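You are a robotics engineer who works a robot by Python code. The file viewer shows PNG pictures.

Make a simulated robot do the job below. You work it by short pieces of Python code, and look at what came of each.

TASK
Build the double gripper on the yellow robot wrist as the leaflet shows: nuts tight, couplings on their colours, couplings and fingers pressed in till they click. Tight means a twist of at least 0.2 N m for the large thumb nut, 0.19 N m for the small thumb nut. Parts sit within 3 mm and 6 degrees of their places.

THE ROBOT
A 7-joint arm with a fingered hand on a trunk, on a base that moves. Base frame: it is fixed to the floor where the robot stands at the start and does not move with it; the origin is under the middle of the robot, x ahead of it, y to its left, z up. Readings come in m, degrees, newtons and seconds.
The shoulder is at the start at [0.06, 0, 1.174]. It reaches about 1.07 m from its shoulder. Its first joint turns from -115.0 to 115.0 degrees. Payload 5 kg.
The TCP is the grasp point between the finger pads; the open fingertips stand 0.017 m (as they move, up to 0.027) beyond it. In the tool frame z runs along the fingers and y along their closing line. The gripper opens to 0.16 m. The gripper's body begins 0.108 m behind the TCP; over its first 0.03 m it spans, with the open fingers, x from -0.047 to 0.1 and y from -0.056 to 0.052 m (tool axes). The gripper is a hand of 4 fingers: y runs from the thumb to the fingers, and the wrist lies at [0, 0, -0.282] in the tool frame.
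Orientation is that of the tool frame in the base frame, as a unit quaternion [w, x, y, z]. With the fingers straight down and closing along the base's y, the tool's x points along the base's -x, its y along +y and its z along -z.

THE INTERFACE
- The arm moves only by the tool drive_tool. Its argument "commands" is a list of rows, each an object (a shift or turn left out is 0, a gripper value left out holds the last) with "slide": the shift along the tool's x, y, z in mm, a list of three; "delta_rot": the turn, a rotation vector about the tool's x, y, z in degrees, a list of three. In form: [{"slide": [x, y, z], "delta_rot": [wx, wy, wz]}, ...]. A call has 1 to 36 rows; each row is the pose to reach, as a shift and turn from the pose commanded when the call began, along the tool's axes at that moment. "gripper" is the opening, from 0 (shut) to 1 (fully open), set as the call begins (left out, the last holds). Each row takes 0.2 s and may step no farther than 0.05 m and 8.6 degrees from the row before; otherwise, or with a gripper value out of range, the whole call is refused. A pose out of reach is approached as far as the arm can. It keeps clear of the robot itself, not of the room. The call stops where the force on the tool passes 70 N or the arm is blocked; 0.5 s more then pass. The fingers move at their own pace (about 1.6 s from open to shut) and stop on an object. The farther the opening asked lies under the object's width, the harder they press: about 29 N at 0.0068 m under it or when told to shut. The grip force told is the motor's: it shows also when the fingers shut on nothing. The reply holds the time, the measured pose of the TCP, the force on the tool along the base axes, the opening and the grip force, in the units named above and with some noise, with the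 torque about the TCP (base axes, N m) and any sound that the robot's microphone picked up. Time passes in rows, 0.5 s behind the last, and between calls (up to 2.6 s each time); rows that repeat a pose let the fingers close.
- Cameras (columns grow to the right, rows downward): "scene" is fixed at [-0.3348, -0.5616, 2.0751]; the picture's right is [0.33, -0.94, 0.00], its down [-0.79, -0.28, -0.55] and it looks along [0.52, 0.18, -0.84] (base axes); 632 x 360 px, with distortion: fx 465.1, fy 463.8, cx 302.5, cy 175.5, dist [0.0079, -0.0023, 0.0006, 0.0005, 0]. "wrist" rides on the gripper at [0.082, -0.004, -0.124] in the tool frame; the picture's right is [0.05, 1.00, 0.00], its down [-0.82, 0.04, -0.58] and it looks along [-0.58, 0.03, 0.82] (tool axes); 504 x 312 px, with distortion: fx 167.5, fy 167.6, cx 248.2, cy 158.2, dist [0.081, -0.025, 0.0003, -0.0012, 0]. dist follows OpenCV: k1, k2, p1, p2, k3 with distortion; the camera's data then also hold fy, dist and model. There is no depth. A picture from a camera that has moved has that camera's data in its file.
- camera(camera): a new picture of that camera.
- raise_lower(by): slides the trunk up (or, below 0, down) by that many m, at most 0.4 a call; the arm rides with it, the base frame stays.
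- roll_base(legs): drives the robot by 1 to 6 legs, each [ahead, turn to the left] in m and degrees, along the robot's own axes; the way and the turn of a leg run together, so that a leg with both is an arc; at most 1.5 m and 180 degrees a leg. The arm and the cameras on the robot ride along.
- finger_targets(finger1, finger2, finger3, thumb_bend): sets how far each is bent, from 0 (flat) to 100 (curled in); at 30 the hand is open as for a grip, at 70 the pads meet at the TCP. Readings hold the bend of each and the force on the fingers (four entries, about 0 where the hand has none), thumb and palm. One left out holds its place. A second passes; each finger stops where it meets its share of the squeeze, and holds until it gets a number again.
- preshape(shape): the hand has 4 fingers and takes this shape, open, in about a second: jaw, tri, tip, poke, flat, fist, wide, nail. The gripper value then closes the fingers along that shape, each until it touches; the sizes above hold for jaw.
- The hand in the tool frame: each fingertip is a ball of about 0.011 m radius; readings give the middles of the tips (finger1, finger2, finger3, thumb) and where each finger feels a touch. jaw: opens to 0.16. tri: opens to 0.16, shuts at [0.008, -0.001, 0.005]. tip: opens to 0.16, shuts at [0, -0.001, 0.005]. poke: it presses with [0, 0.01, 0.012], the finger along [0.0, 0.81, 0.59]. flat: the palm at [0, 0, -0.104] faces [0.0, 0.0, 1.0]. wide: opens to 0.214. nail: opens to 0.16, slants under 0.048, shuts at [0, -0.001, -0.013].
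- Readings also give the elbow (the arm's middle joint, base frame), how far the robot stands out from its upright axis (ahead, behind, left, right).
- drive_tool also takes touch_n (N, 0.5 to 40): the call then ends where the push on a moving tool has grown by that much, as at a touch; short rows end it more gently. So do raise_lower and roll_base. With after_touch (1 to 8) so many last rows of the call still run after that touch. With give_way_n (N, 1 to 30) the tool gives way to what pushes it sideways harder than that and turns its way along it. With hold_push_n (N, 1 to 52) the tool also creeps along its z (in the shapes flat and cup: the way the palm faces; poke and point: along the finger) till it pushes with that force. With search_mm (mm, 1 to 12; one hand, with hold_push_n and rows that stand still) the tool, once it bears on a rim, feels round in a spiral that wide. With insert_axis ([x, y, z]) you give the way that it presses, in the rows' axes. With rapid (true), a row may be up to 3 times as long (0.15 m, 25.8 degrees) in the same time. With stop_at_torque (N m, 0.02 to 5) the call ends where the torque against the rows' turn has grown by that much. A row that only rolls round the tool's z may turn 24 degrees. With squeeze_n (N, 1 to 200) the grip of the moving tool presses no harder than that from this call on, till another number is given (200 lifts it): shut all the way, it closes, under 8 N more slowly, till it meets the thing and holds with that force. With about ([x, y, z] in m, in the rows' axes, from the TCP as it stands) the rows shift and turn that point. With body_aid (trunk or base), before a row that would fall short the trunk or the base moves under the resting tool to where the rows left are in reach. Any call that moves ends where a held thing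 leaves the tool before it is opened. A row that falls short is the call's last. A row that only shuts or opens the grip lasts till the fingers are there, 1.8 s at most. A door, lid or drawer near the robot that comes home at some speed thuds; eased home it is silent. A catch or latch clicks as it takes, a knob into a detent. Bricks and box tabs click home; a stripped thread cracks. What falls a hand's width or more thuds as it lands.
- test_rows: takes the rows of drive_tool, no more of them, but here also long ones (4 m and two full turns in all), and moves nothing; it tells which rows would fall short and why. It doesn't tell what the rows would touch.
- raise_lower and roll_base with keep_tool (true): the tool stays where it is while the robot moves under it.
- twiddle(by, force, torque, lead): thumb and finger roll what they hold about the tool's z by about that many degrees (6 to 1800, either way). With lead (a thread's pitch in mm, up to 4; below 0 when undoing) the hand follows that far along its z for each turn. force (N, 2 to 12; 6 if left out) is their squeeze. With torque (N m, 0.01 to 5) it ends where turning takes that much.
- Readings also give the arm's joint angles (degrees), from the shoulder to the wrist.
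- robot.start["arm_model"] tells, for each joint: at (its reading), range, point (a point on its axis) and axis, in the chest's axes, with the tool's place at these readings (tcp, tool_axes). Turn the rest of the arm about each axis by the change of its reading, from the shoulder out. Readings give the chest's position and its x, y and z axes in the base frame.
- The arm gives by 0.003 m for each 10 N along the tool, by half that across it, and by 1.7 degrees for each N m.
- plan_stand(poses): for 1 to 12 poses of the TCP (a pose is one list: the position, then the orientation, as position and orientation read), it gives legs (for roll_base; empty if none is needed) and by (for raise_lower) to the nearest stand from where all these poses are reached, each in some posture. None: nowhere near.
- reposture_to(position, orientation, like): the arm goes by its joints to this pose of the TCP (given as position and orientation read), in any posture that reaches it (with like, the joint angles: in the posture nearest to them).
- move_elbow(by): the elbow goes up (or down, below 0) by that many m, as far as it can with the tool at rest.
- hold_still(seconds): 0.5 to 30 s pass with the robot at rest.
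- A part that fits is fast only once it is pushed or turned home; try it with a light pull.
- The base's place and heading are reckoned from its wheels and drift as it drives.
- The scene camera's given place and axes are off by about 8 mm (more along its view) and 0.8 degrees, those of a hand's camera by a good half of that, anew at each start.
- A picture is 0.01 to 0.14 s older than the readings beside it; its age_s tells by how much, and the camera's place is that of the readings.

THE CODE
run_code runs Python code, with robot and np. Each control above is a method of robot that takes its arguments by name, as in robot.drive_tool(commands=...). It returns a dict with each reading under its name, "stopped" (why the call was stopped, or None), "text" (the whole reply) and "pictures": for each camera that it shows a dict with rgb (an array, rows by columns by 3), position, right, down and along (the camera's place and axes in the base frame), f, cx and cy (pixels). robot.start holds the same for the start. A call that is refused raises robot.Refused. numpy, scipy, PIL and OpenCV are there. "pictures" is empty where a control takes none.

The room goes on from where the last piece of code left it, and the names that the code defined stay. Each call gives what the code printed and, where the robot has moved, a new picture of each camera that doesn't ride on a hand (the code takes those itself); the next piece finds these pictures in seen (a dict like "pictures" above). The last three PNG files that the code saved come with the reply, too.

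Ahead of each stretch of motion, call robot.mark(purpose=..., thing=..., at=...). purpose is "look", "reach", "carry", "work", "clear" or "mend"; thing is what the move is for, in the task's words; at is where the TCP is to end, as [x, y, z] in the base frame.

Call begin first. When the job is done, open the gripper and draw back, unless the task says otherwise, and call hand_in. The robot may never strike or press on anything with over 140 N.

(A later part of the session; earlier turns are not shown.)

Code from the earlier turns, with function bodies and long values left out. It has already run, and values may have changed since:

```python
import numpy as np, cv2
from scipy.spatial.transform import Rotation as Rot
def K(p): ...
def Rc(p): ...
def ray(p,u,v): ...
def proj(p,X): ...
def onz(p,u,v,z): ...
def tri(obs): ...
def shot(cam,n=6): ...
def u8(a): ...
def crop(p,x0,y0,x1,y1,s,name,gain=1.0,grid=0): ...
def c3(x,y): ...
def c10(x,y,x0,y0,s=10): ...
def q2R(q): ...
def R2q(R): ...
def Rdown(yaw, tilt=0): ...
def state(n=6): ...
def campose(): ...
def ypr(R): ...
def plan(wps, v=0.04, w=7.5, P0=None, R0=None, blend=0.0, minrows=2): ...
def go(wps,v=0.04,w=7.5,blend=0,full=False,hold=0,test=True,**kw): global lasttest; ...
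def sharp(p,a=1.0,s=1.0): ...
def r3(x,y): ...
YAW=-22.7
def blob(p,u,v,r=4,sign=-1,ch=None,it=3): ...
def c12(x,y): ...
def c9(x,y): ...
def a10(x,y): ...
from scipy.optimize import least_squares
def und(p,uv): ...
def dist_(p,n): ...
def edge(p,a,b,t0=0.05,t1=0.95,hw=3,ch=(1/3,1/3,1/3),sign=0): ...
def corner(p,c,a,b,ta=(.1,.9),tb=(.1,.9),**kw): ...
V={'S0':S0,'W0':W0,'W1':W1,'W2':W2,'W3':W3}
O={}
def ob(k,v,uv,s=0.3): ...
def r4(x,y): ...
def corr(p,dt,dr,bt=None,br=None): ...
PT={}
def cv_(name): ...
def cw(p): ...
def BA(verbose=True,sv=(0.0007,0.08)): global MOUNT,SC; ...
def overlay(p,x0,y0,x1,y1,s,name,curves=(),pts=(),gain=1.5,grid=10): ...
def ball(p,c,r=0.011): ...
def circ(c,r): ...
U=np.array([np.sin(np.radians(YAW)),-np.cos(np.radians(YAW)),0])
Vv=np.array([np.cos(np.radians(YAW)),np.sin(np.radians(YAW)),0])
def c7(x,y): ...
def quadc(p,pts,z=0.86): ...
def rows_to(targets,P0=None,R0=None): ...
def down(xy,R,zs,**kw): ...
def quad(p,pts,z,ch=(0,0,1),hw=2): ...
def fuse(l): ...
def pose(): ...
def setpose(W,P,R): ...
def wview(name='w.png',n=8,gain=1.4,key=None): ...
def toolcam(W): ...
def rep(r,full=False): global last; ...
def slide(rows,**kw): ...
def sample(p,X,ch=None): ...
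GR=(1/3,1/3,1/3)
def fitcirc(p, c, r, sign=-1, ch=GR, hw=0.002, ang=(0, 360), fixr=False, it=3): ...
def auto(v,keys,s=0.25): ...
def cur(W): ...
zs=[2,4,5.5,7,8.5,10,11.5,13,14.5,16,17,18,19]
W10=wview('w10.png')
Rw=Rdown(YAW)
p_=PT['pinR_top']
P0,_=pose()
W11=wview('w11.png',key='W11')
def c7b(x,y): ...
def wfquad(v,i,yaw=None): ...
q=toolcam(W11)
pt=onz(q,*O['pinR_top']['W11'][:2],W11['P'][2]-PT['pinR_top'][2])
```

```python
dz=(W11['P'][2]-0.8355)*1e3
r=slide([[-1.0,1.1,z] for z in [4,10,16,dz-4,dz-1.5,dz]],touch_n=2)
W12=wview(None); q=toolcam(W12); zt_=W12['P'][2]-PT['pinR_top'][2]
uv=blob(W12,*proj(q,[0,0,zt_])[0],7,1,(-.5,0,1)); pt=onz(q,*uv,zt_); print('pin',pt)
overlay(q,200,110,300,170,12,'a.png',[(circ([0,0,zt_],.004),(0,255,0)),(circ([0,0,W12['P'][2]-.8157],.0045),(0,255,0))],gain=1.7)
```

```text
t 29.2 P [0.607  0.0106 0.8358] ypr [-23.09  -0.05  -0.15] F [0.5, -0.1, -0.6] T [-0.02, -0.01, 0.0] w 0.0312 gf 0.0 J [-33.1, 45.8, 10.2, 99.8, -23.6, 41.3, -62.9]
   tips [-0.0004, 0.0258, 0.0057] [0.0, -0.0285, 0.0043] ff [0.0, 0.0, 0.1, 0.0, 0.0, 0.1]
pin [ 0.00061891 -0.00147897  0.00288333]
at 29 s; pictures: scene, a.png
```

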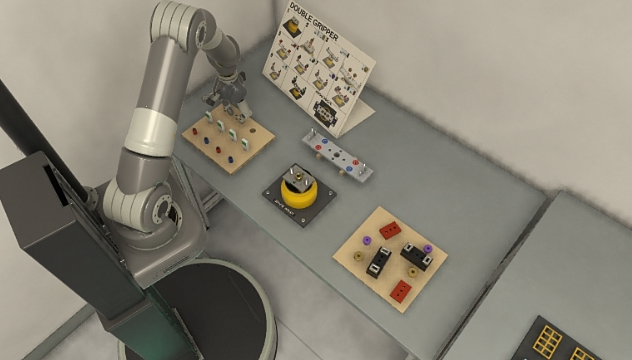

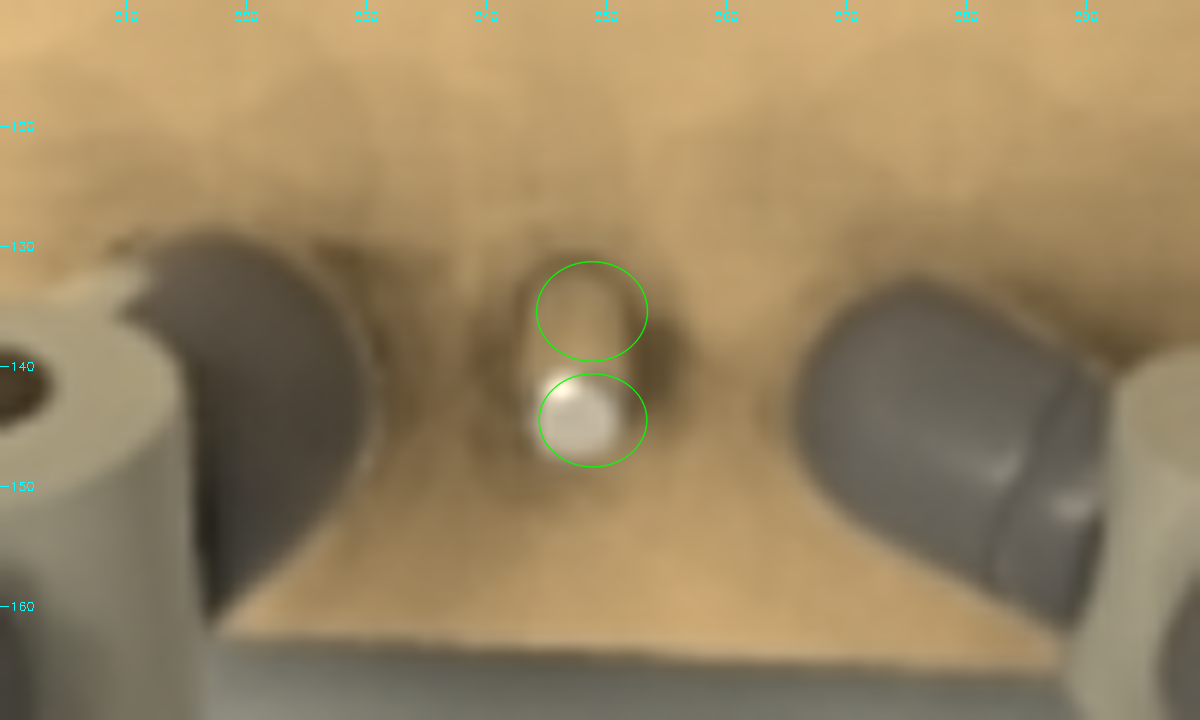

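```python
r=slide([[0.2,-1.0,0.5]]*6,gripper=0,squeeze_n=8)
W13=wview(None); crop(W13,200,110,300,170,12,'a.png',1.7,10)
FT='fingertips at the last pose, as now bent (base frame)'
def cmdpose(n=8):
    rng=np.random.default_rng(1); P,R=pose(); data=[]
    for i in range(n):
        s=rng.uniform(-40,40,3); s[2]=-abs(s[2]); w_=rng.uniform(-1,1,3)*np.array([25,25,50])
        t=robot.test_rows(commands=[{'slide':s.tolist(),'delta_rot':w_.tolist()}])
        if FT in t: data.append((s/1e3,Rot.from_rotvec(np.radians(w_)).as_matrix(),np.array(t[FT])))
    def f(x):
        Rr_=R@Rot.from_rotvec(x[3:6]).as_matrix(); tips=x[6:].reshape(4,3)
        return np.concatenate([(x[:3]+(s+tips@M.T)@Rr_.T-T_).ravel() for s,M,T_ in data])*1e3
    s=least_squares(f,np.r_[P,0,0,0,np.ravel(last['fingertips'])],x_scale=1e-3)
    Rc_=R@Rot.from_rotvec(s.x[3:6]).as_matrix()
    print('cmd',s.x[:3].round(4),ypr(Rc_),'rms',np.sqrt(np.mean(s.fun**2)).round(2),'meas-cmd (tool, mm)',(R.T@(P-s.x[:3])*1e3).round(1),'tips',s.x[6:].reshape(4,3)[[1,3]].round(4).tolist())
    return s.x[:3],Rc_
import time; t0=time.time(); cmdpose(); print(time.time()-t0, last['position'])
```

```text
t 30.9 P [0.6058 0.0102 0.8361] ypr [-2.309e+01 -2.000e-02 -1.200e-01] F [1.3, 1.0, 0.5] T [0.03, -0.04, -0.03] w 0.0041 gf 7.6 J [-32.9, 45.8, 10.3, 100.0, -23.6, 41.1, -63.0]
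   tips [-0.0002, 0.0107, 0.0065] [0.0002, -0.0165, 0.0039] ff [0.0, 6.3, 0.0, 0.1, 5.0, 0.1]
    mean force: [0.24, 0.29, 0.37]
    touch: [-, [-0.0008, 0.0032, 0.0073], -, [-0.0004, -0.0066, 0.0036]]
cmd [0.606  0.0096 0.836 ] [-2.285e+01 -2.000e-02 -1.000e-02] rms 0.25 meas-cmd (tool, mm) [ 0.4  0.4 -0.1] tips [[0.0, 0.0111, 0.0061], [-0.0001, -0.0161, 0.0041]]
1.1441881656646729 [0.6053, 0.0097, 0.8361]
at 31 s; pictures: scene, a.png
```

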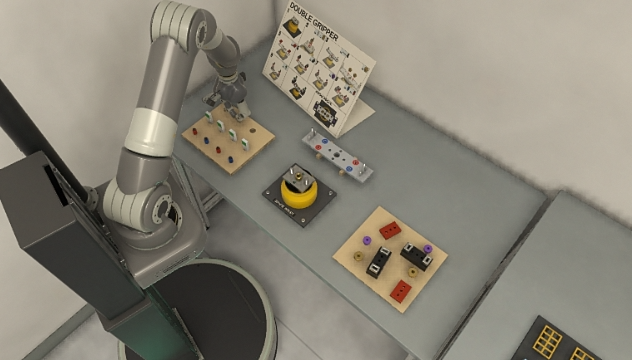

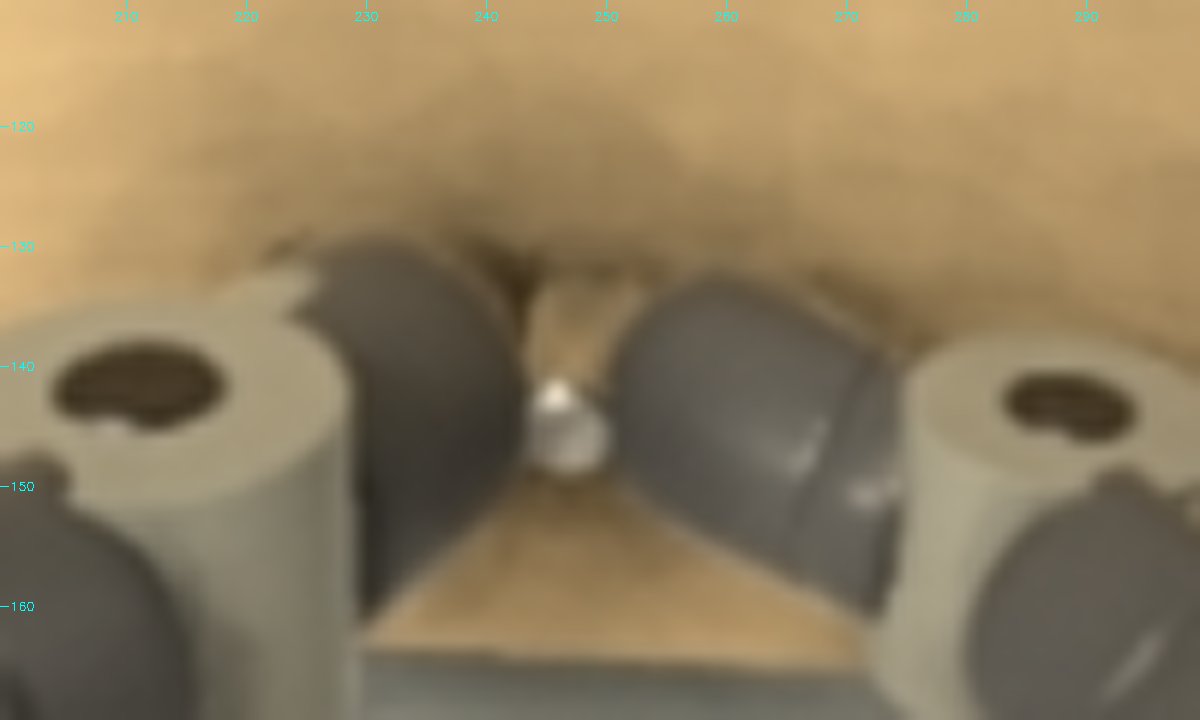

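```python
import io,contextlib
def cmdq():
    with contextlib.redirect_stdout(io.StringIO()): return cmdpose()
def go(wps,v=0.04,w=7.5,blend=0,full=False,hold=0,lift=None,**kw):
    P0,R0=cmdq(); pre=[]
    if lift:
        pre=[{'slide':(R0.T@np.array([0,0,z/1e3])*1e3).round(2).tolist()} for z in lift]
        Ps=P0+[0,0,lift[-1]/1e3]; rows=plan(wps,v,w,Ps,R0,blend=blend)
        for a in rows: a['slide']=(np.array(a['slide'])+pre[-1]['slide']).round(2).tolist()
        rows=pre+rows
    else: rows=plan(wps,v,w,P0,R0,blend=blend)
    rows+=[rows[-1]]*hold
    assert len(rows)<=36,len(rows)
    t=robot.test_rows(commands=rows)
    if not t['text'].startswith('every row is in reach'): print('TEST',t['text']); raise RuntimeError('reach')
    r=rep(robot.drive_tool(commands=rows,**kw),full)
    print('    err to target (mm)',((pose()[0]-wps[-1][0])*1e3).round(1)); return r
f_=PT['fl_f']; robot.mark(purpose='carry',thing='dowel pin',at=[f_[0],f_[1],0.922])
P0,_=pose()
r=go([(P0+[-0.01,-0.015,0.10],Rw),(np.array([f_[0]+0.015,f_[1]+0.025,0.975]),Rw),(np.array([f_[0],f_[1]+0.002,0.952]),Rw)],blend=1.0,v=0.04,lift=[2,6,13,23])
W14=wview('w14.png',key='W14'); crop(W14,195,85,305,170,12,'a.png',1.7,10);
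```

```text
t 35.0 P [ 0.4032 -0.3016  0.9521] ypr [-2.264e+01 -6.000e-02 -2.000e-02] F [0.5, 0.6, -0.5] T [-0.03, 0.0, 0.0] w 0.0037 gf 7.7 J [8.0, 20.8, 8.2, 121.9, -16.2, 43.6, -111.3]
   tips [-0.0002, 0.0107, 0.0065] [0.0002, -0.0165, 0.0039] ff [0.0, 6.9, 0.0, 0.1, 6.9, 0.1]
    touch: [-, [-0.0015, 0.0035, 0.0065], -, [-0.0012, -0.0042, 0.0037]]
    err to target (mm) [-0.6  0.6  0.1]
at 35 s; pictures: scene, w14.png, a.png
```

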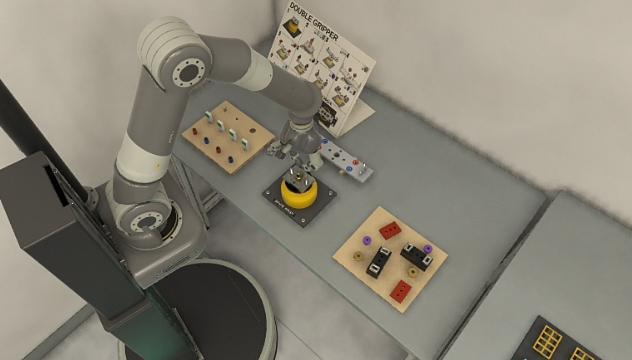

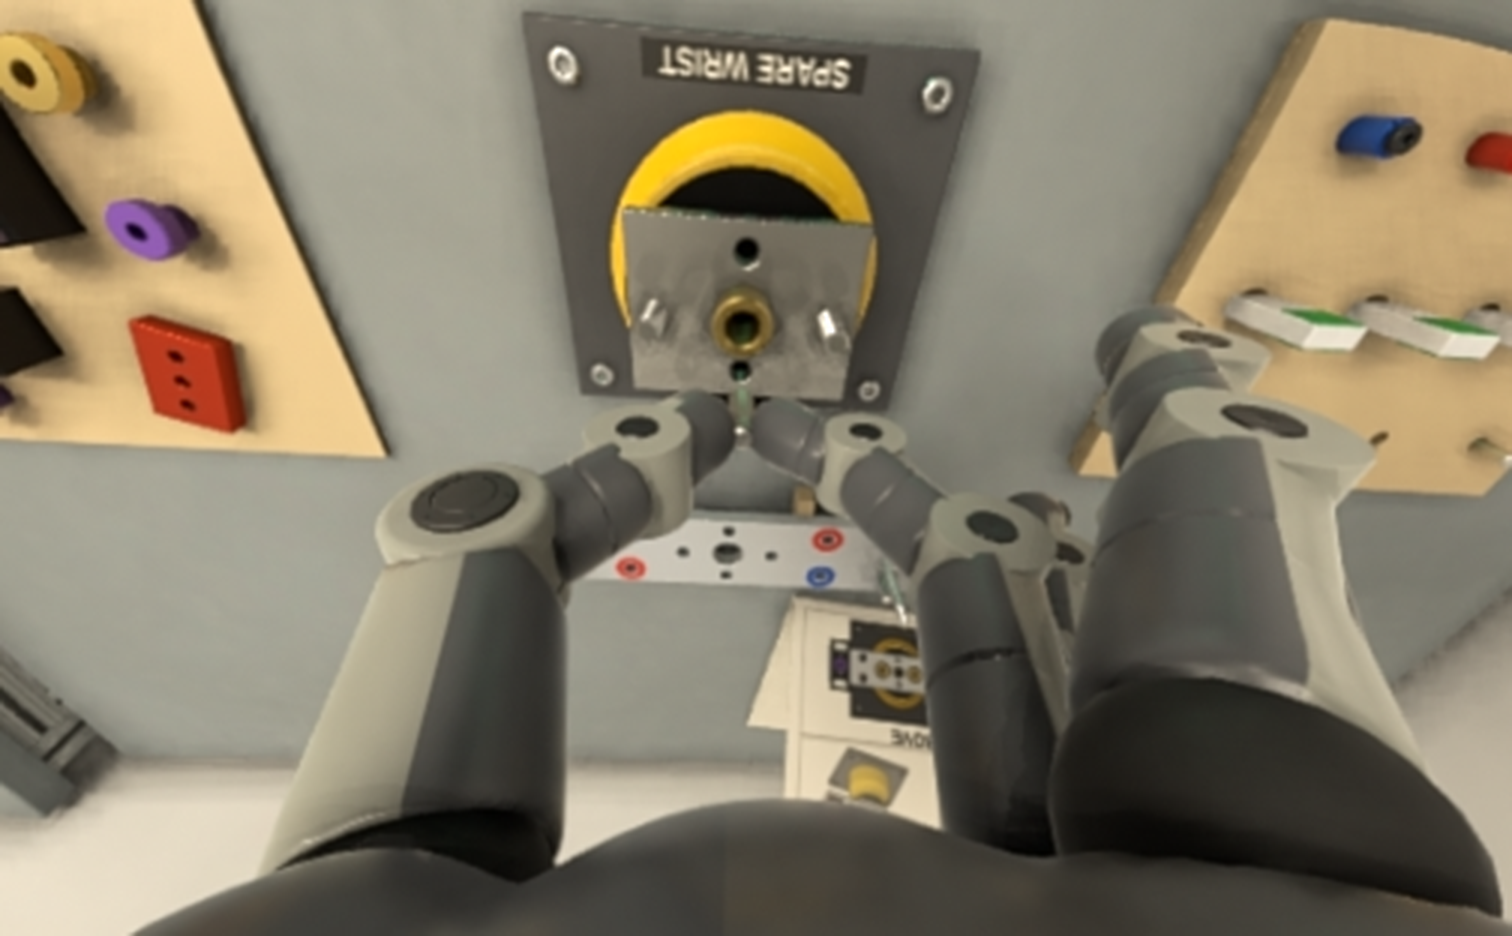

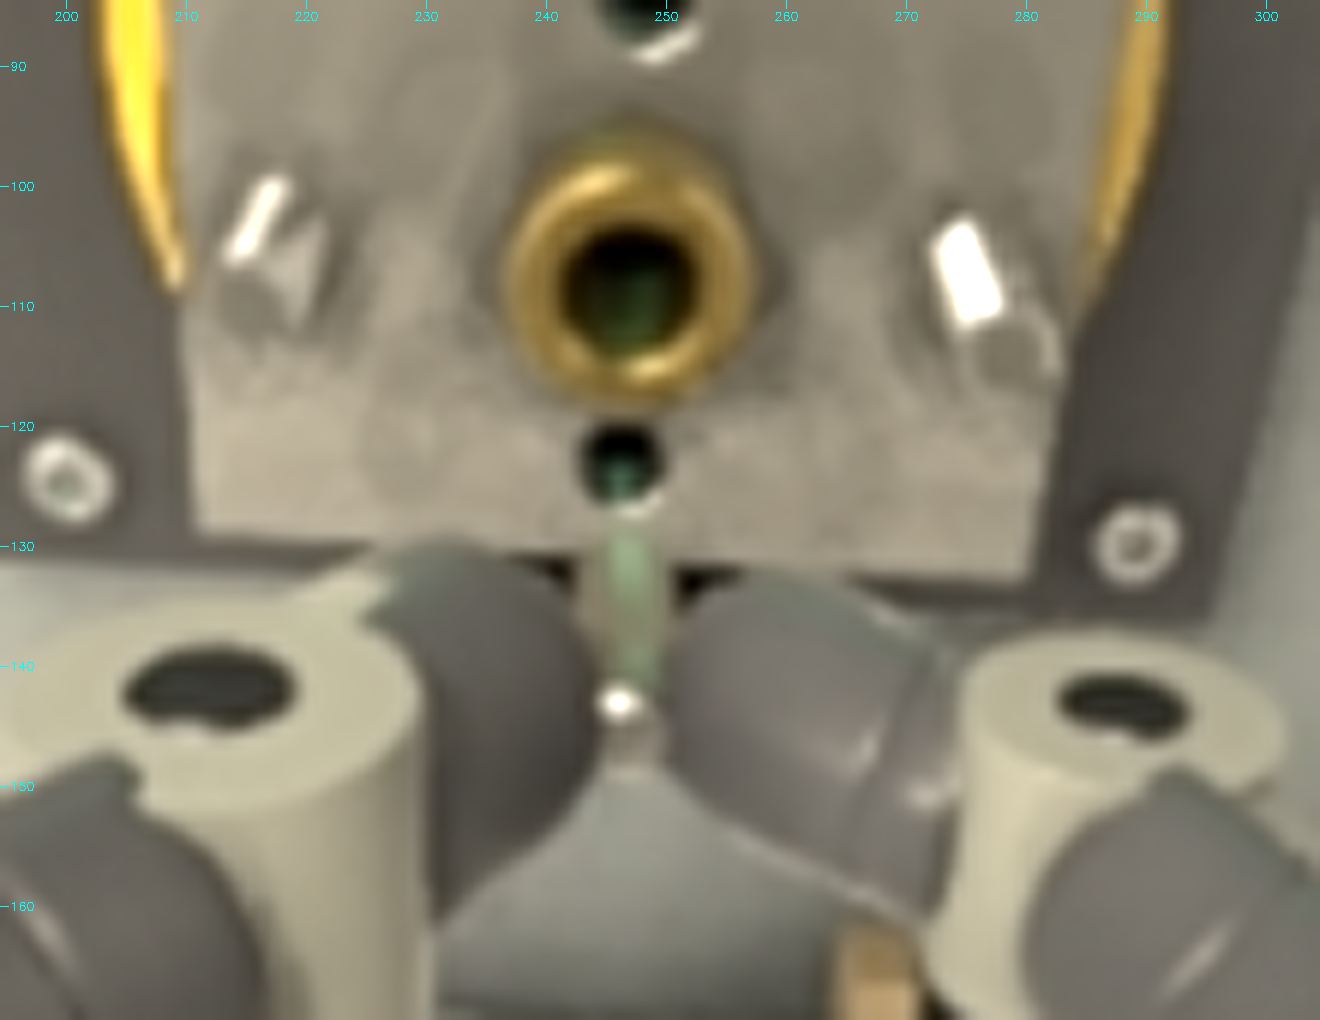

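```python
for k in ('pinR_top','pinL_top'):
    for v in O[k]: O[k][v]=O[k][v][:2]+(0.8,)
auto('W14',['fl_n','fl_f','scBL','scNL','scBR','scNR','ph_n','ph_l','ph_r','ph_f','redL','redR','blueL'])
ob('tR_FL','W14',corner(W14,c3(387,457),c3(10,438),c3(197,5),ch=(1,0,0),hw=2),.4)
BA(verbose=['fl'],sv=(0.0006,0.1))
q=toolcam(W14); print('cam',q['position']); zf=W14['P'][2]-PT['fl_c'][2]
for k in('fl_f','fl_n'): print(k,onz(q,*O[k]['W14'][:2],zf))
print('sleeve',fitcirc(q,[0.02,-0.002,zf-.013],.006,-1,GR,hw=.002))
def onx(q,u,v,x=0):
    o,d=ray(q,u,v); return o+d*(x-o[0])/d[0]
for uv in [(246.8,145.5),(246.6,133),(246.6,128)]: print(uv,onx(q,*uv,-0.0007))
pc=np.array([-0.0007,-0.0018,0])
overlay(q,228,112,268,155,24,'a.png',[(circ(pc+[0,0,z],.004),(0,255,0)) for z in (0.002,0.030)],gain=1.7,grid=5)
```

```text
fl_n d [-1.  -0.3] r 3.97 e 0.29
fl_f d [-0.8 -0.3] r 3.93 e 0.25
scBL d [0.2 0.3] r 5.79 e 0.31
scNL d [-0.4  0.4] r 5.32 e 0.39
scBR d [ 2.4 -1. ] r 5.93 e 0.34
scNR d [-0.6 -0.3] r 5.18 e 0.28
ph_n d [-0.9 -0.3] r 3.68 e 0.47
ph_l d [-0.7 -0.6] r 3.42 e 0.36
ph_r d [-0.9 -0.5] r 4.11 e 0.5
ph_f d [-0.6 -0.6] r 3.45 e 0.36
redL d [-0.3 -0. ] r 10.94 e 0.72
redR d [-0.6  0.1] r 10.68 e 0.7
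blueL d [-0.5 -0. ] r 10.67 e 0.6
cost 38.8 mount mm [0.5 4.6 1.8] +- [0.5 0.7 0.7] deg [ 0.02 -0.18  0.37] +- [0.09 0.08 0.09] tool-frame mm [-4.8  0.8 -1.2]
S0 27 rms 0.21   []
W0 22 rms 0.22 [ 1.4 -3.5  0. ] [-0.04  0.02 -0.39] []
W1 28 rms 0.15 [0.4 0.2 0.1] [ 0.05 -0.05  0.03] []
W2 2 rms 0.02 [-0.  0. -0.] [ 0.02 -0.   -0.02] []
W3 16 rms 0.18 [-0.3 -0.3 -0.1] [-0.04  0.05 -0.  ] []
W4 7 rms 0.18 [-0.1  0.3  0.4] [ 0.01 -0.02  0.06] []
W5 7 rms 0.34 [ 0.1 -0.2 -0.6] [-0.04  0.02 -0.03] [('pinR_top', [0.4, 0.9])]
W7 6 rms 0.27 [-0.5  0.4  0.7] [ 0.03  0.01 -0.02] [('pinR_top', [0.8, 0.4])]
W8 15 rms 0.14 [-0.1 -0.2  0.2] [-0.01 -0.03 -0.03] []
W9 9 rms 0.08 [-0.1 -0.2 -0.2] [-0.01  0.03 -0.03] []
W11 7 rms 0.52 [ 0.3 -0.  -0.3] [ 0.02 -0.02  0.01] [('pinR_top', [-0.4, -1.3]), ('pinL_top', [1.0, 0.9])]
W14 14 rms 0.23 [ 0.2  0.1 -0.1] [-0.01 -0.01  0.02] [('scBR', [-0.2, -1.0])]
fl_c [ 0.3848 -0.2966  0.9002] [0.6 0.6 1.1]
fl_n [ 0.366  -0.2885  0.9002] [0.5 0.5 1.1]
fl_f [ 0.4036 -0.3047  0.9002] [0.6 0.5 1.1]
cam [ 0.075997   -0.00423325 -0.12607755]
fl_f [-0.00137338 -0.00284767  0.05186923]
fl_n [ 0.03971082 -0.00237709  0.05186923]
sleeve (array([ 0.01938072, -0.00282837,  0.03886923]), np.float64(0.0057153259761673555), 0.22787008869089984)
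(246.8, 145.5) [-0.0007     -0.00195441  0.0019827 ]
(246.6, 133) [-0.0007     -0.00230687  0.02629474]
(246.6, 128) [-0.0007     -0.00238922  0.03790524]
at 35 s; pictures: a.png
```

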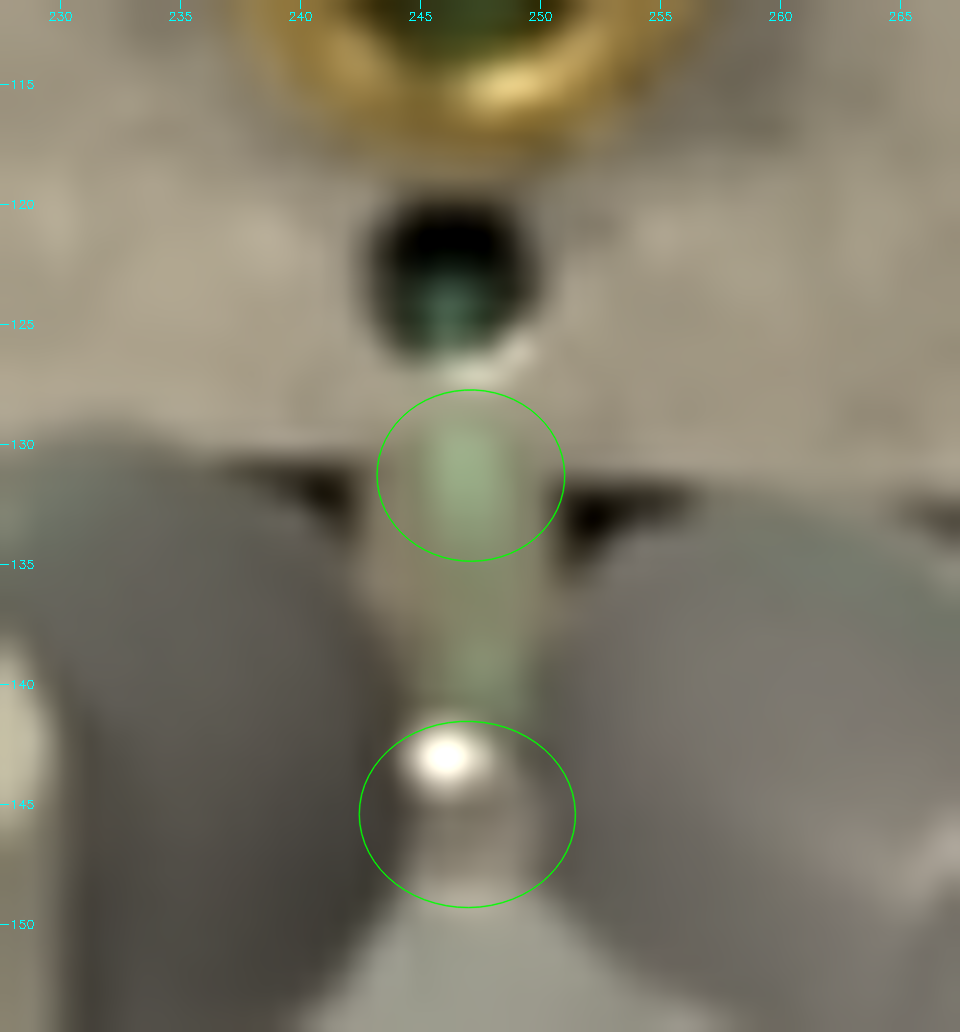

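```python
zs=[4,10,15,18,19.5,21,22.5,24,25.5,27,28.5,30,31,31.8]
r=slide([[-0.6,-0.2,z] for z in zs],touch_n=2)
W15=wview(None); crop(W15,205,95,295,170,14,'a.png',1.7,10);
```

```text
t 38.0 P [ 0.4045 -0.3023  0.9215] ypr [-2.274e+01  0.000e+00 -2.000e-02] F [-0.8, -0.1, 0.6] T [0.0, -0.01, 0.01] w 0.0039 gf 7.9 J [7.5, 24.6, 7.7, 122.3, -16.1, 38.7, -108.8]
   tips [-0.0002, 0.0107, 0.0065] [0.0002, -0.0165, 0.0039] ff [0.0, 6.8, 0.0, 0.1, 7.2, 0.0]
    touch: [-, [-0.0012, 0.0033, 0.0062], -, [-0.0007, -0.0053, 0.0037]]
at 38 s; pictures: scene, a.png
```

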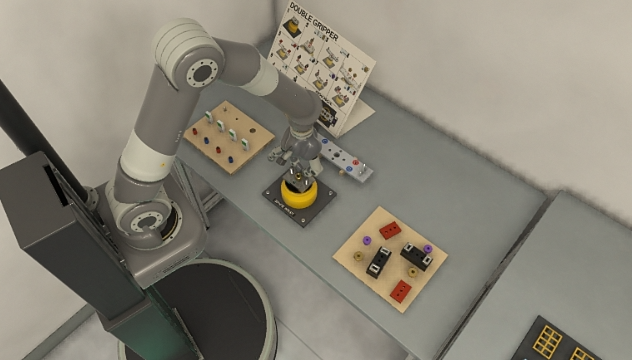

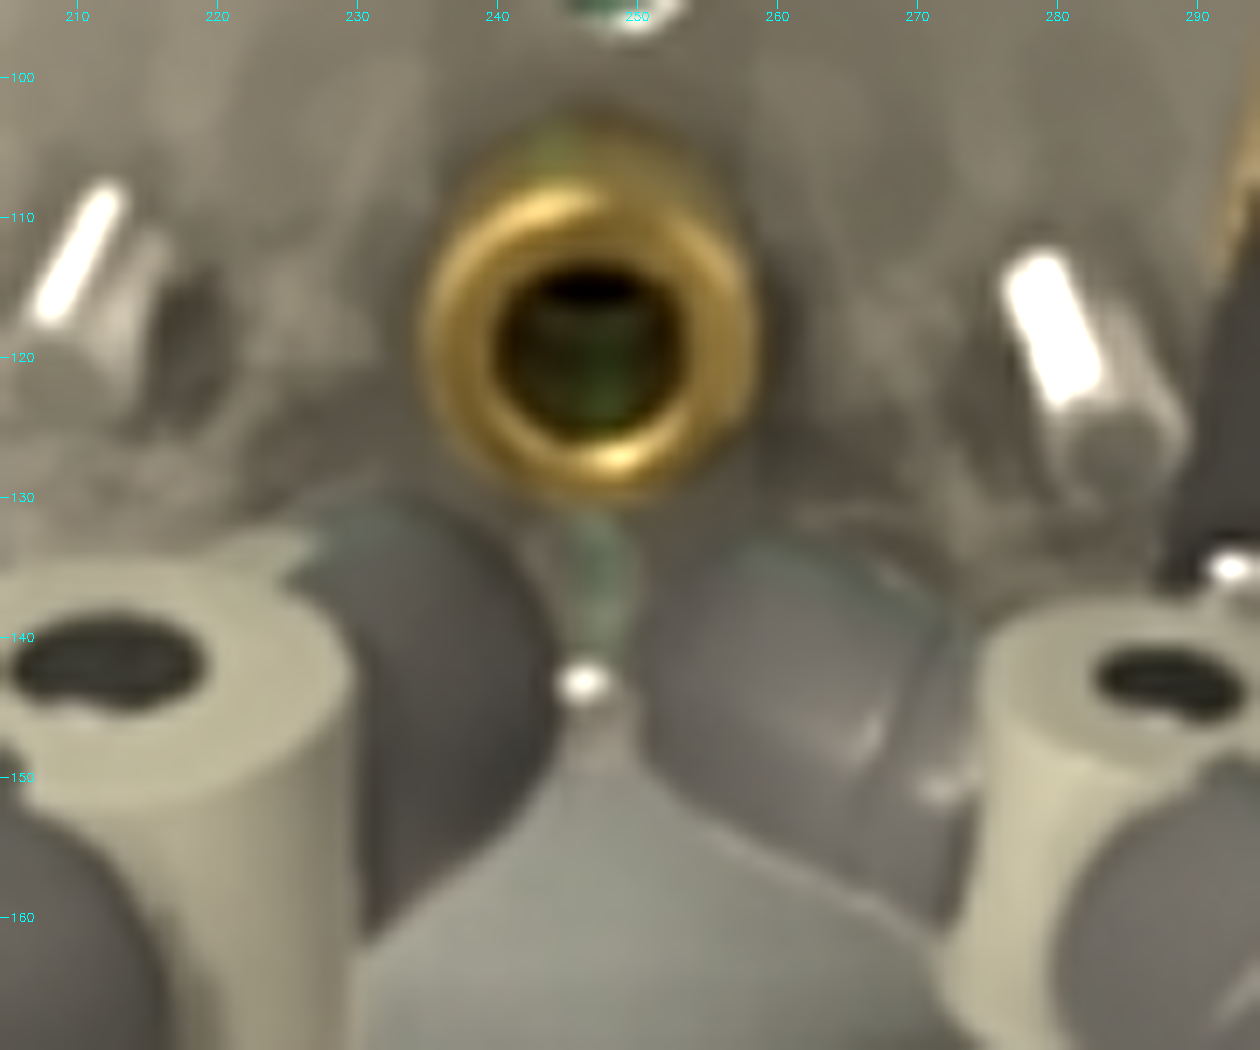

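```python
robot.mark(purpose='clear',thing='dowel pin',at=[0.404,-0.302,0.95])
r=slide([[0,0,0],[0,0,0],[0,0,-3],[0,0,-10],[0,0,-22]],gripper=0.15)
W16=wview(None); crop(W16,195,80,305,170,12,'a.png',1.7,10)
p_=PT['pinL_top']; P0,_=pose()
robot.mark(purpose='reach',thing='second dowel pin',at=[p_[0],p_[1],0.836])
r=go([(P0+[0.012,0.02,0.025],Rw),(np.array([p_[0]-0.01,p_[1]-0.03,0.92]),Rw),(np.array([p_[0],p_[1]+0.001,0.858]),Rw)],blend=1.0,v=0.045)
W17=wview(None); q=toolcam(W17); zt_=W17['P'][2]-PT['pinL_top'][2]
uv=blob(W17,*proj(q,W17['R'].T@(p_-W17['P']))[0],7,1,(-.5,0,1)); pt=onz(q,*uv,zt_); print('pin',pt)
print(fitcirc(q,[pt[0],pt[1],W17['P'][2]-0.8157],.0048,-1,GR,hw=.0012,ang=(-100,100),fixr=True))
overlay(q,215,110,285,160,16,'b.png',[(circ(pt,.004),(0,255,0)),(circ([pt[0],pt[1],W17['P'][2]-.8157],.0045),(0,255,0))],gain=1.7)
```

```text
t 40.5 P [ 0.4056 -0.3031  0.9426] ypr [-22.63  -0.11  -0.08] F [-0.7, 0.6, 0.3] T [0.0, 0.0, 0.0] w 0.023 gf 0.1 J [8.0, 22.1, 8.3, 121.9, -16.3, 42.1, -110.4]
   tips [0.0, 0.0223, 0.0067] [0.0006, -0.0237, 0.0041] ff [0.0, 0.0, 0.0, 0.1, 0.1, 0.0]
t 43.7 P [0.6294 0.0667 0.8595] ypr [-22.86   0.05   0.33] F [-0.5, -0.2, -0.1] T [0.03, 0.01, 0.01] w 0.023 gf 0.0 J [-37.8, 46.3, 11.0, 94.1, -24.1, 47.3, -61.2]
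   tips [0.0, 0.0223, 0.0067] [0.0006, -0.0237, 0.0041] ff [0.0, 0.1, 0.1, 0.1, 0.0, 0.0]
    err to target (mm) [-0.   1.   1.5]
pin [-0.00190514 -0.0017705   0.02622152]
(array([-0.00237251, -0.00161576,  0.043774  ]), 0.0048, 0.25241191782161204)
at 44 s; pictures: scene, a.png, b.png
```

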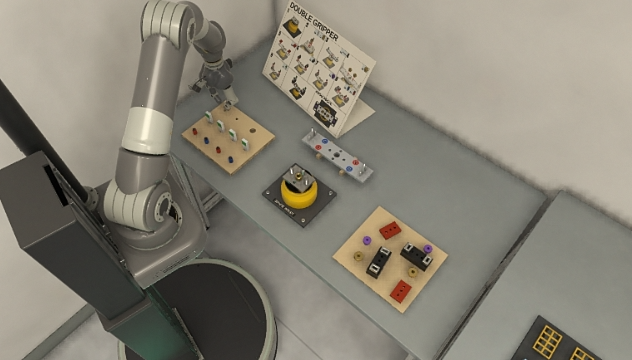

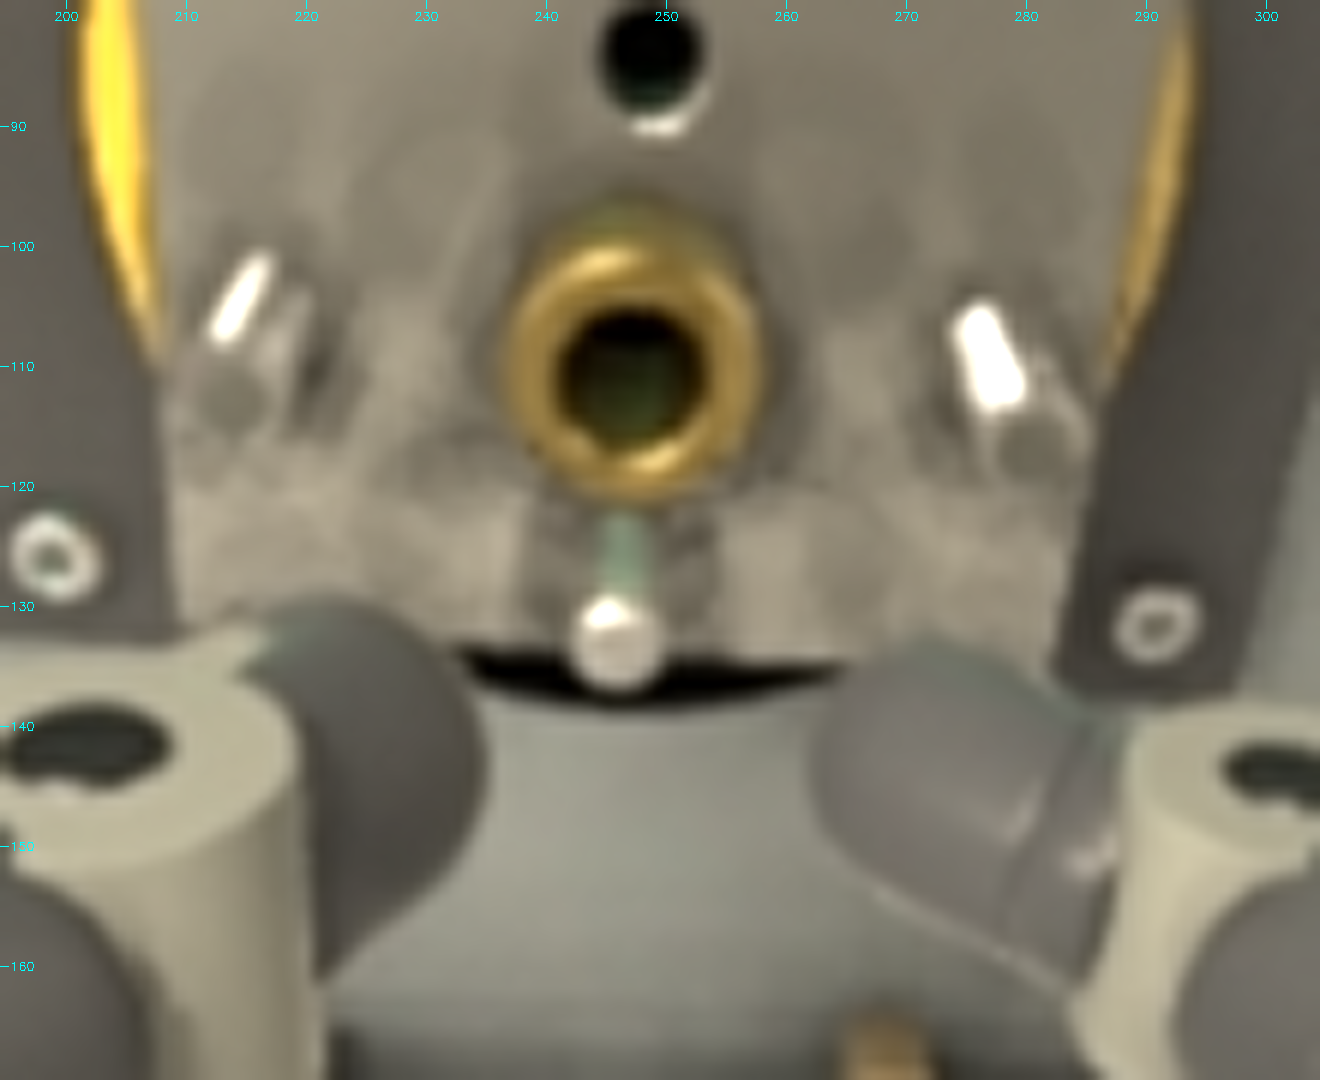

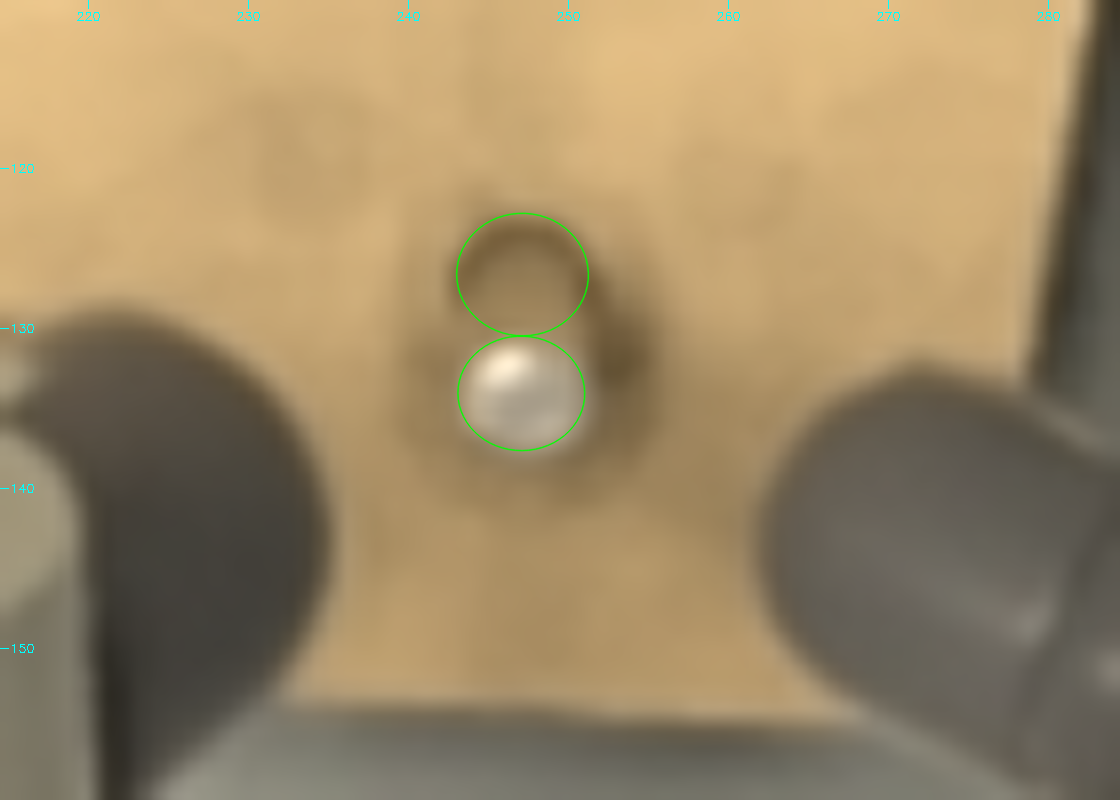

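```python
def height_on(W,uv,xy):
    o,d=ray(cw(W),*uv); t=((np.array(xy[:2])-o[:2])@d[:2])/(d[:2]@d[:2]); return o+t*d
print('pin top',height_on(W16,(246.1,133.1),PT['fl_f']))
q=cw(W16); print('sleeve',fitcirc(q,PT['fl_c']+[0,0,.013],.006,-1,GR,hw=.002))
def descend(Pt,R,steps=(4,1.5,0),v=7,**kw):
    P0,R0=cmdq(); dz=(P0[2]-Pt[2])*1e3; top=dz-steps[0]; n=max(int(np.ceil(top/v)),1)
    ds=list(np.arange(1,n+1)/n*top) if top>0 else []
    ds+=[dz-s for s in steps[1:]]
    tg=[(np.array([Pt[0],Pt[1],P0[2]-d/1e3]),R) for d in ds]
    r=rep(robot.drive_tool(commands=rows_to(tg,P0,R0),**kw)); print('    err to target (mm)',((pose()[0]-Pt)*1e3).round(1)); return r
pw=W17['P']+W17['R']@np.array([-0.0022,-0.0016,zt_]); Pt=pw-Rw@np.array([-0.0003,-0.0015,0]); Pt[2]=0.8352
r=descend(Pt,Rw,touch_n=2)
W18=wview(None); q=toolcam(W18); zt_=W18['P'][2]-PT['pinL_top'][2]
uv=blob(W18,*proj(q,[0,-.001,zt_])[0],7,1,(-.5,0,1)); pt=onz(q,*uv,zt_); print('pin',pt)
print(fitcirc(q,[pt[0],pt[1],W18['P'][2]-0.8157],.0048,-1,GR,hw=.0012,ang=(-100,100),fixr=True))
overlay(q,215,115,285,165,16,'b.png',[(circ(pt,.004),(0,255,0)),(circ([pt[0],pt[1],W18['P'][2]-.8157],.0045),(0,255,0))],gain=1.7)
```

```text
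pin top [ 0.40339803 -0.3052678   0.92029864]
sleeve (array([ 0.38569881, -0.29770875,  0.91319788]), np.float64(0.005885709151820561), 0.19887001075998928)
t 45.1 P [0.6308 0.0656 0.8357] ypr [-22.85   0.03  -0.03] F [0.5, -0.4, -0.5] T [0.03, 0.03, -0.01] w 0.023 gf 0.0 J [-38.4, 48.9, 10.4, 93.2, -24.4, 45.4, -60.1]
   tips [0.0, 0.0223, 0.0067] [0.0006, -0.0237, 0.0041] ff [0.1, 0.0, 0.0, 0.0, 0.0, 0.0]
    err to target (mm) [-0.3 -0.4  0.5]
pin [-0.00032064 -0.00173773  0.00241145]
(array([-0.00021964, -0.00182357,  0.01996394]), 0.0048, 0.22727656288135523)
at 45 s; pictures: scene, b.png
```

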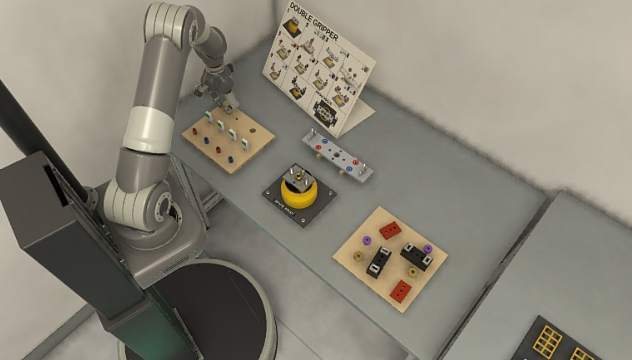

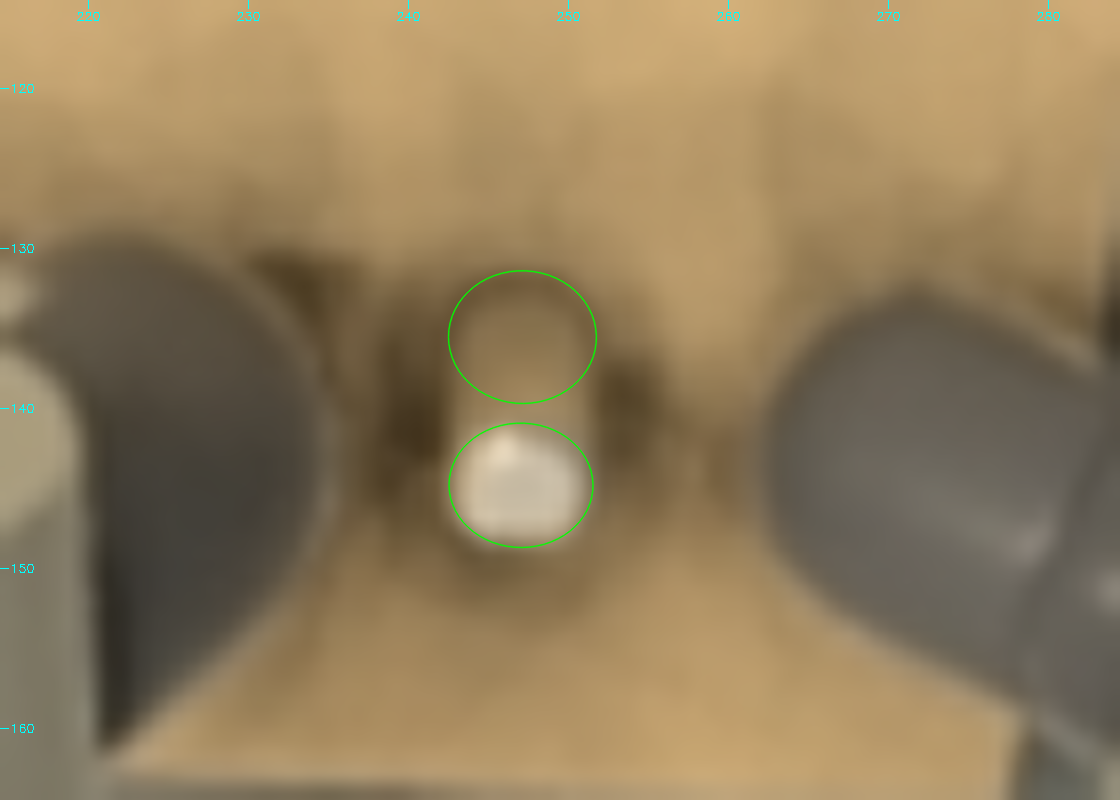

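```python
r=slide([[0,0,0]]*5,gripper=0,squeeze_n=8)
ff=last['finger forces']; assert ff[1]>1 and ff[4]>1 and last['grip_width']>0.002
f_=PT['fl_n']; robot.mark(purpose='carry',thing='second dowel pin',at=[f_[0],f_[1],0.922])
P0,_=pose(); Pt=f_-Rw@np.array([-0.0007,-0.0024,0]); Pt[2]=0.950
r=go([(P0+[-0.01,-0.015,0.10],Rw),(Pt+[0.01,0.025,0.025],Rw),(Pt,Rw)],blend=1.0,v=0.045,lift=[2,6,13,23])
W19=wview(None,key='W19'); V['W16']=W16
auto('W19',['fl_n','scBL','scNL','scNR']); auto('W16',['fl_n','scBL','scNL','scNR'])
q=toolcam(W19); zf=W19['P'][2]-PT['fl_c'][2]; print('hole',onz(q,*O['fl_n']['W19'][:2],zf))
pc=np.array([-0.0007,-0.0022,0])
overlay(q,205,105,295,170,15,'a.png',[(circ(pc+[0,0,z],.004),(0,255,0)) for z in (0.002,0.030)],gain=1.7,grid=5)
```

```text
t 47.4 P [0.6307 0.0661 0.8358] ypr [-2.285e+01  1.000e-02 -1.000e-02] F [0.2, 1.3, 0.3] T [0.02, 0.01, 0.02] w 0.0047 gf 8.0 J [-38.3, 48.9, 10.5, 93.2, -24.3, 45.3, -60.1]
   tips [0.0006, 0.0102, 0.0067] [-0.0002, -0.0156, 0.0036] ff [0.0, 6.9, 0.0, 0.0, 6.4, 0.1]
    mean force: [0.19, 0.11, 0.16]
    touch: [-, [-0.0007, 0.0037, 0.0066], -, [-0.0005, -0.005, 0.0039]]
t 51.5 P [ 0.3655 -0.2857  0.9493] ypr [-2.285e+01 -1.000e-02  1.200e-01] F [0.2, 0.0, -0.4] T [0.0, 0.0, 0.01] w 0.005 gf 7.5 J [7.7, 16.8, 5.9, 128.8, -13.1, 40.1, -113.5]
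   tips [0.0006, 0.0102, 0.0067] [-0.0002, -0.0156, 0.0036] ff [0.0, 6.5, 0.0, 0.0, 6.5, 0.1]
    touch: [-, [0.0002, 0.0032, 0.006], -, [0.0, -0.0055, 0.0039]]
    err to target (mm) [-0.8  0.3 -0.7]
fl_n d [ 0.1 -0.3] r 4.05 e 0.29
scBL d [ 0.9 -0.7] r 4.02 e 0.48
scNL d [ 0.3 -0.5] r 5.53 e 0.28
scNR d [-0.1 -0.2] r 5.29 e 0.3
fl_n d [ 1.2 -0.8] r 3.97 e 0.22
scBL d [ 1.7 -0.5] r 5.44 e 0.31
scNL d [ 1.3 -0.2] r 5.31 e 0.27
scNR d [ 1.  -0.7] r 5.22 e 0.31
hole [-0.00172471 -0.00266279  0.04911969]
at 51 s; pictures: scene, a.png
```

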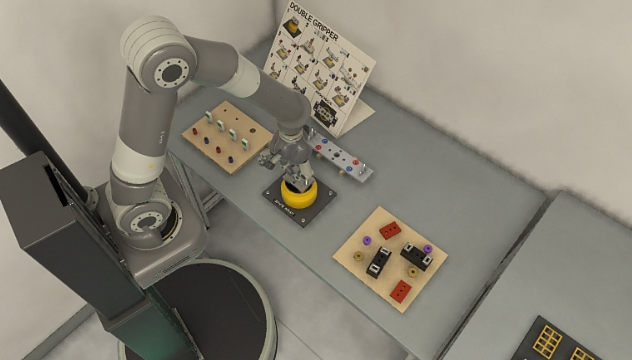

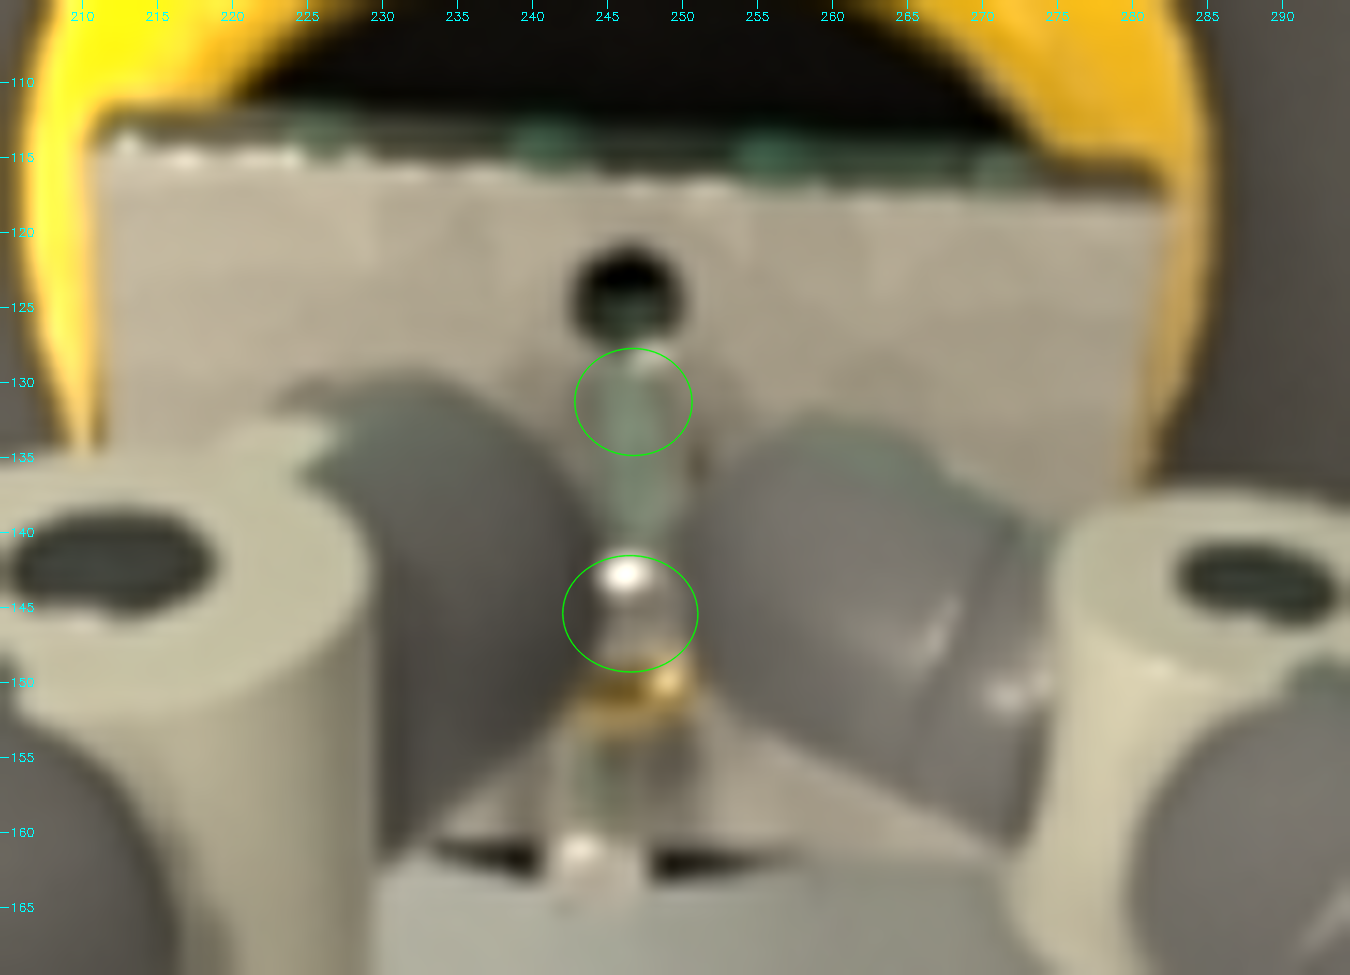

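```python
del O['scBL']['W19']
hw_=W19['P']+W19['R']@onz(q,*O['fl_n']['W19'][:2],zf); print(hw_,PT['fl_n'])
Pt=hw_-Rw@np.array([-0.0007,-0.0024,0]); Pt[2]=0.9203
r=descend(Pt,Rw,steps=(14,12.5,11,9.5,8,6.5,5,3.5,2,1,0),touch_n=2)
W20=wview(None); crop(W20,205,105,295,175,14,'a.png',1.7,10);
```

```text
[ 0.36608972 -0.28874823  0.90019277] [ 0.36601305 -0.2884602   0.90018575]
t 54.4 P [ 0.367  -0.2861  0.9204] ypr [-22.85  -0.28   0.49] F [-0.4, 0.0, 0.0] T [-0.01, 0.05, -0.01] w 0.005 gf 7.3 J [7.7, 20.6, 5.9, 129.3, -12.2, 34.8, -111.6]
   tips [0.0006, 0.0102, 0.0067] [-0.0003, -0.0166, 0.0029] ff [0.0, 6.5, 0.1, 0.0, 6.8, 0.0]
    touch: [-, [0.0001, 0.0027, 0.0066], -, [0.0003, -0.0044, 0.0044]]
    err to target (mm) [0.6 0.2 0.1]
at 54 s; pictures: scene, a.png
```

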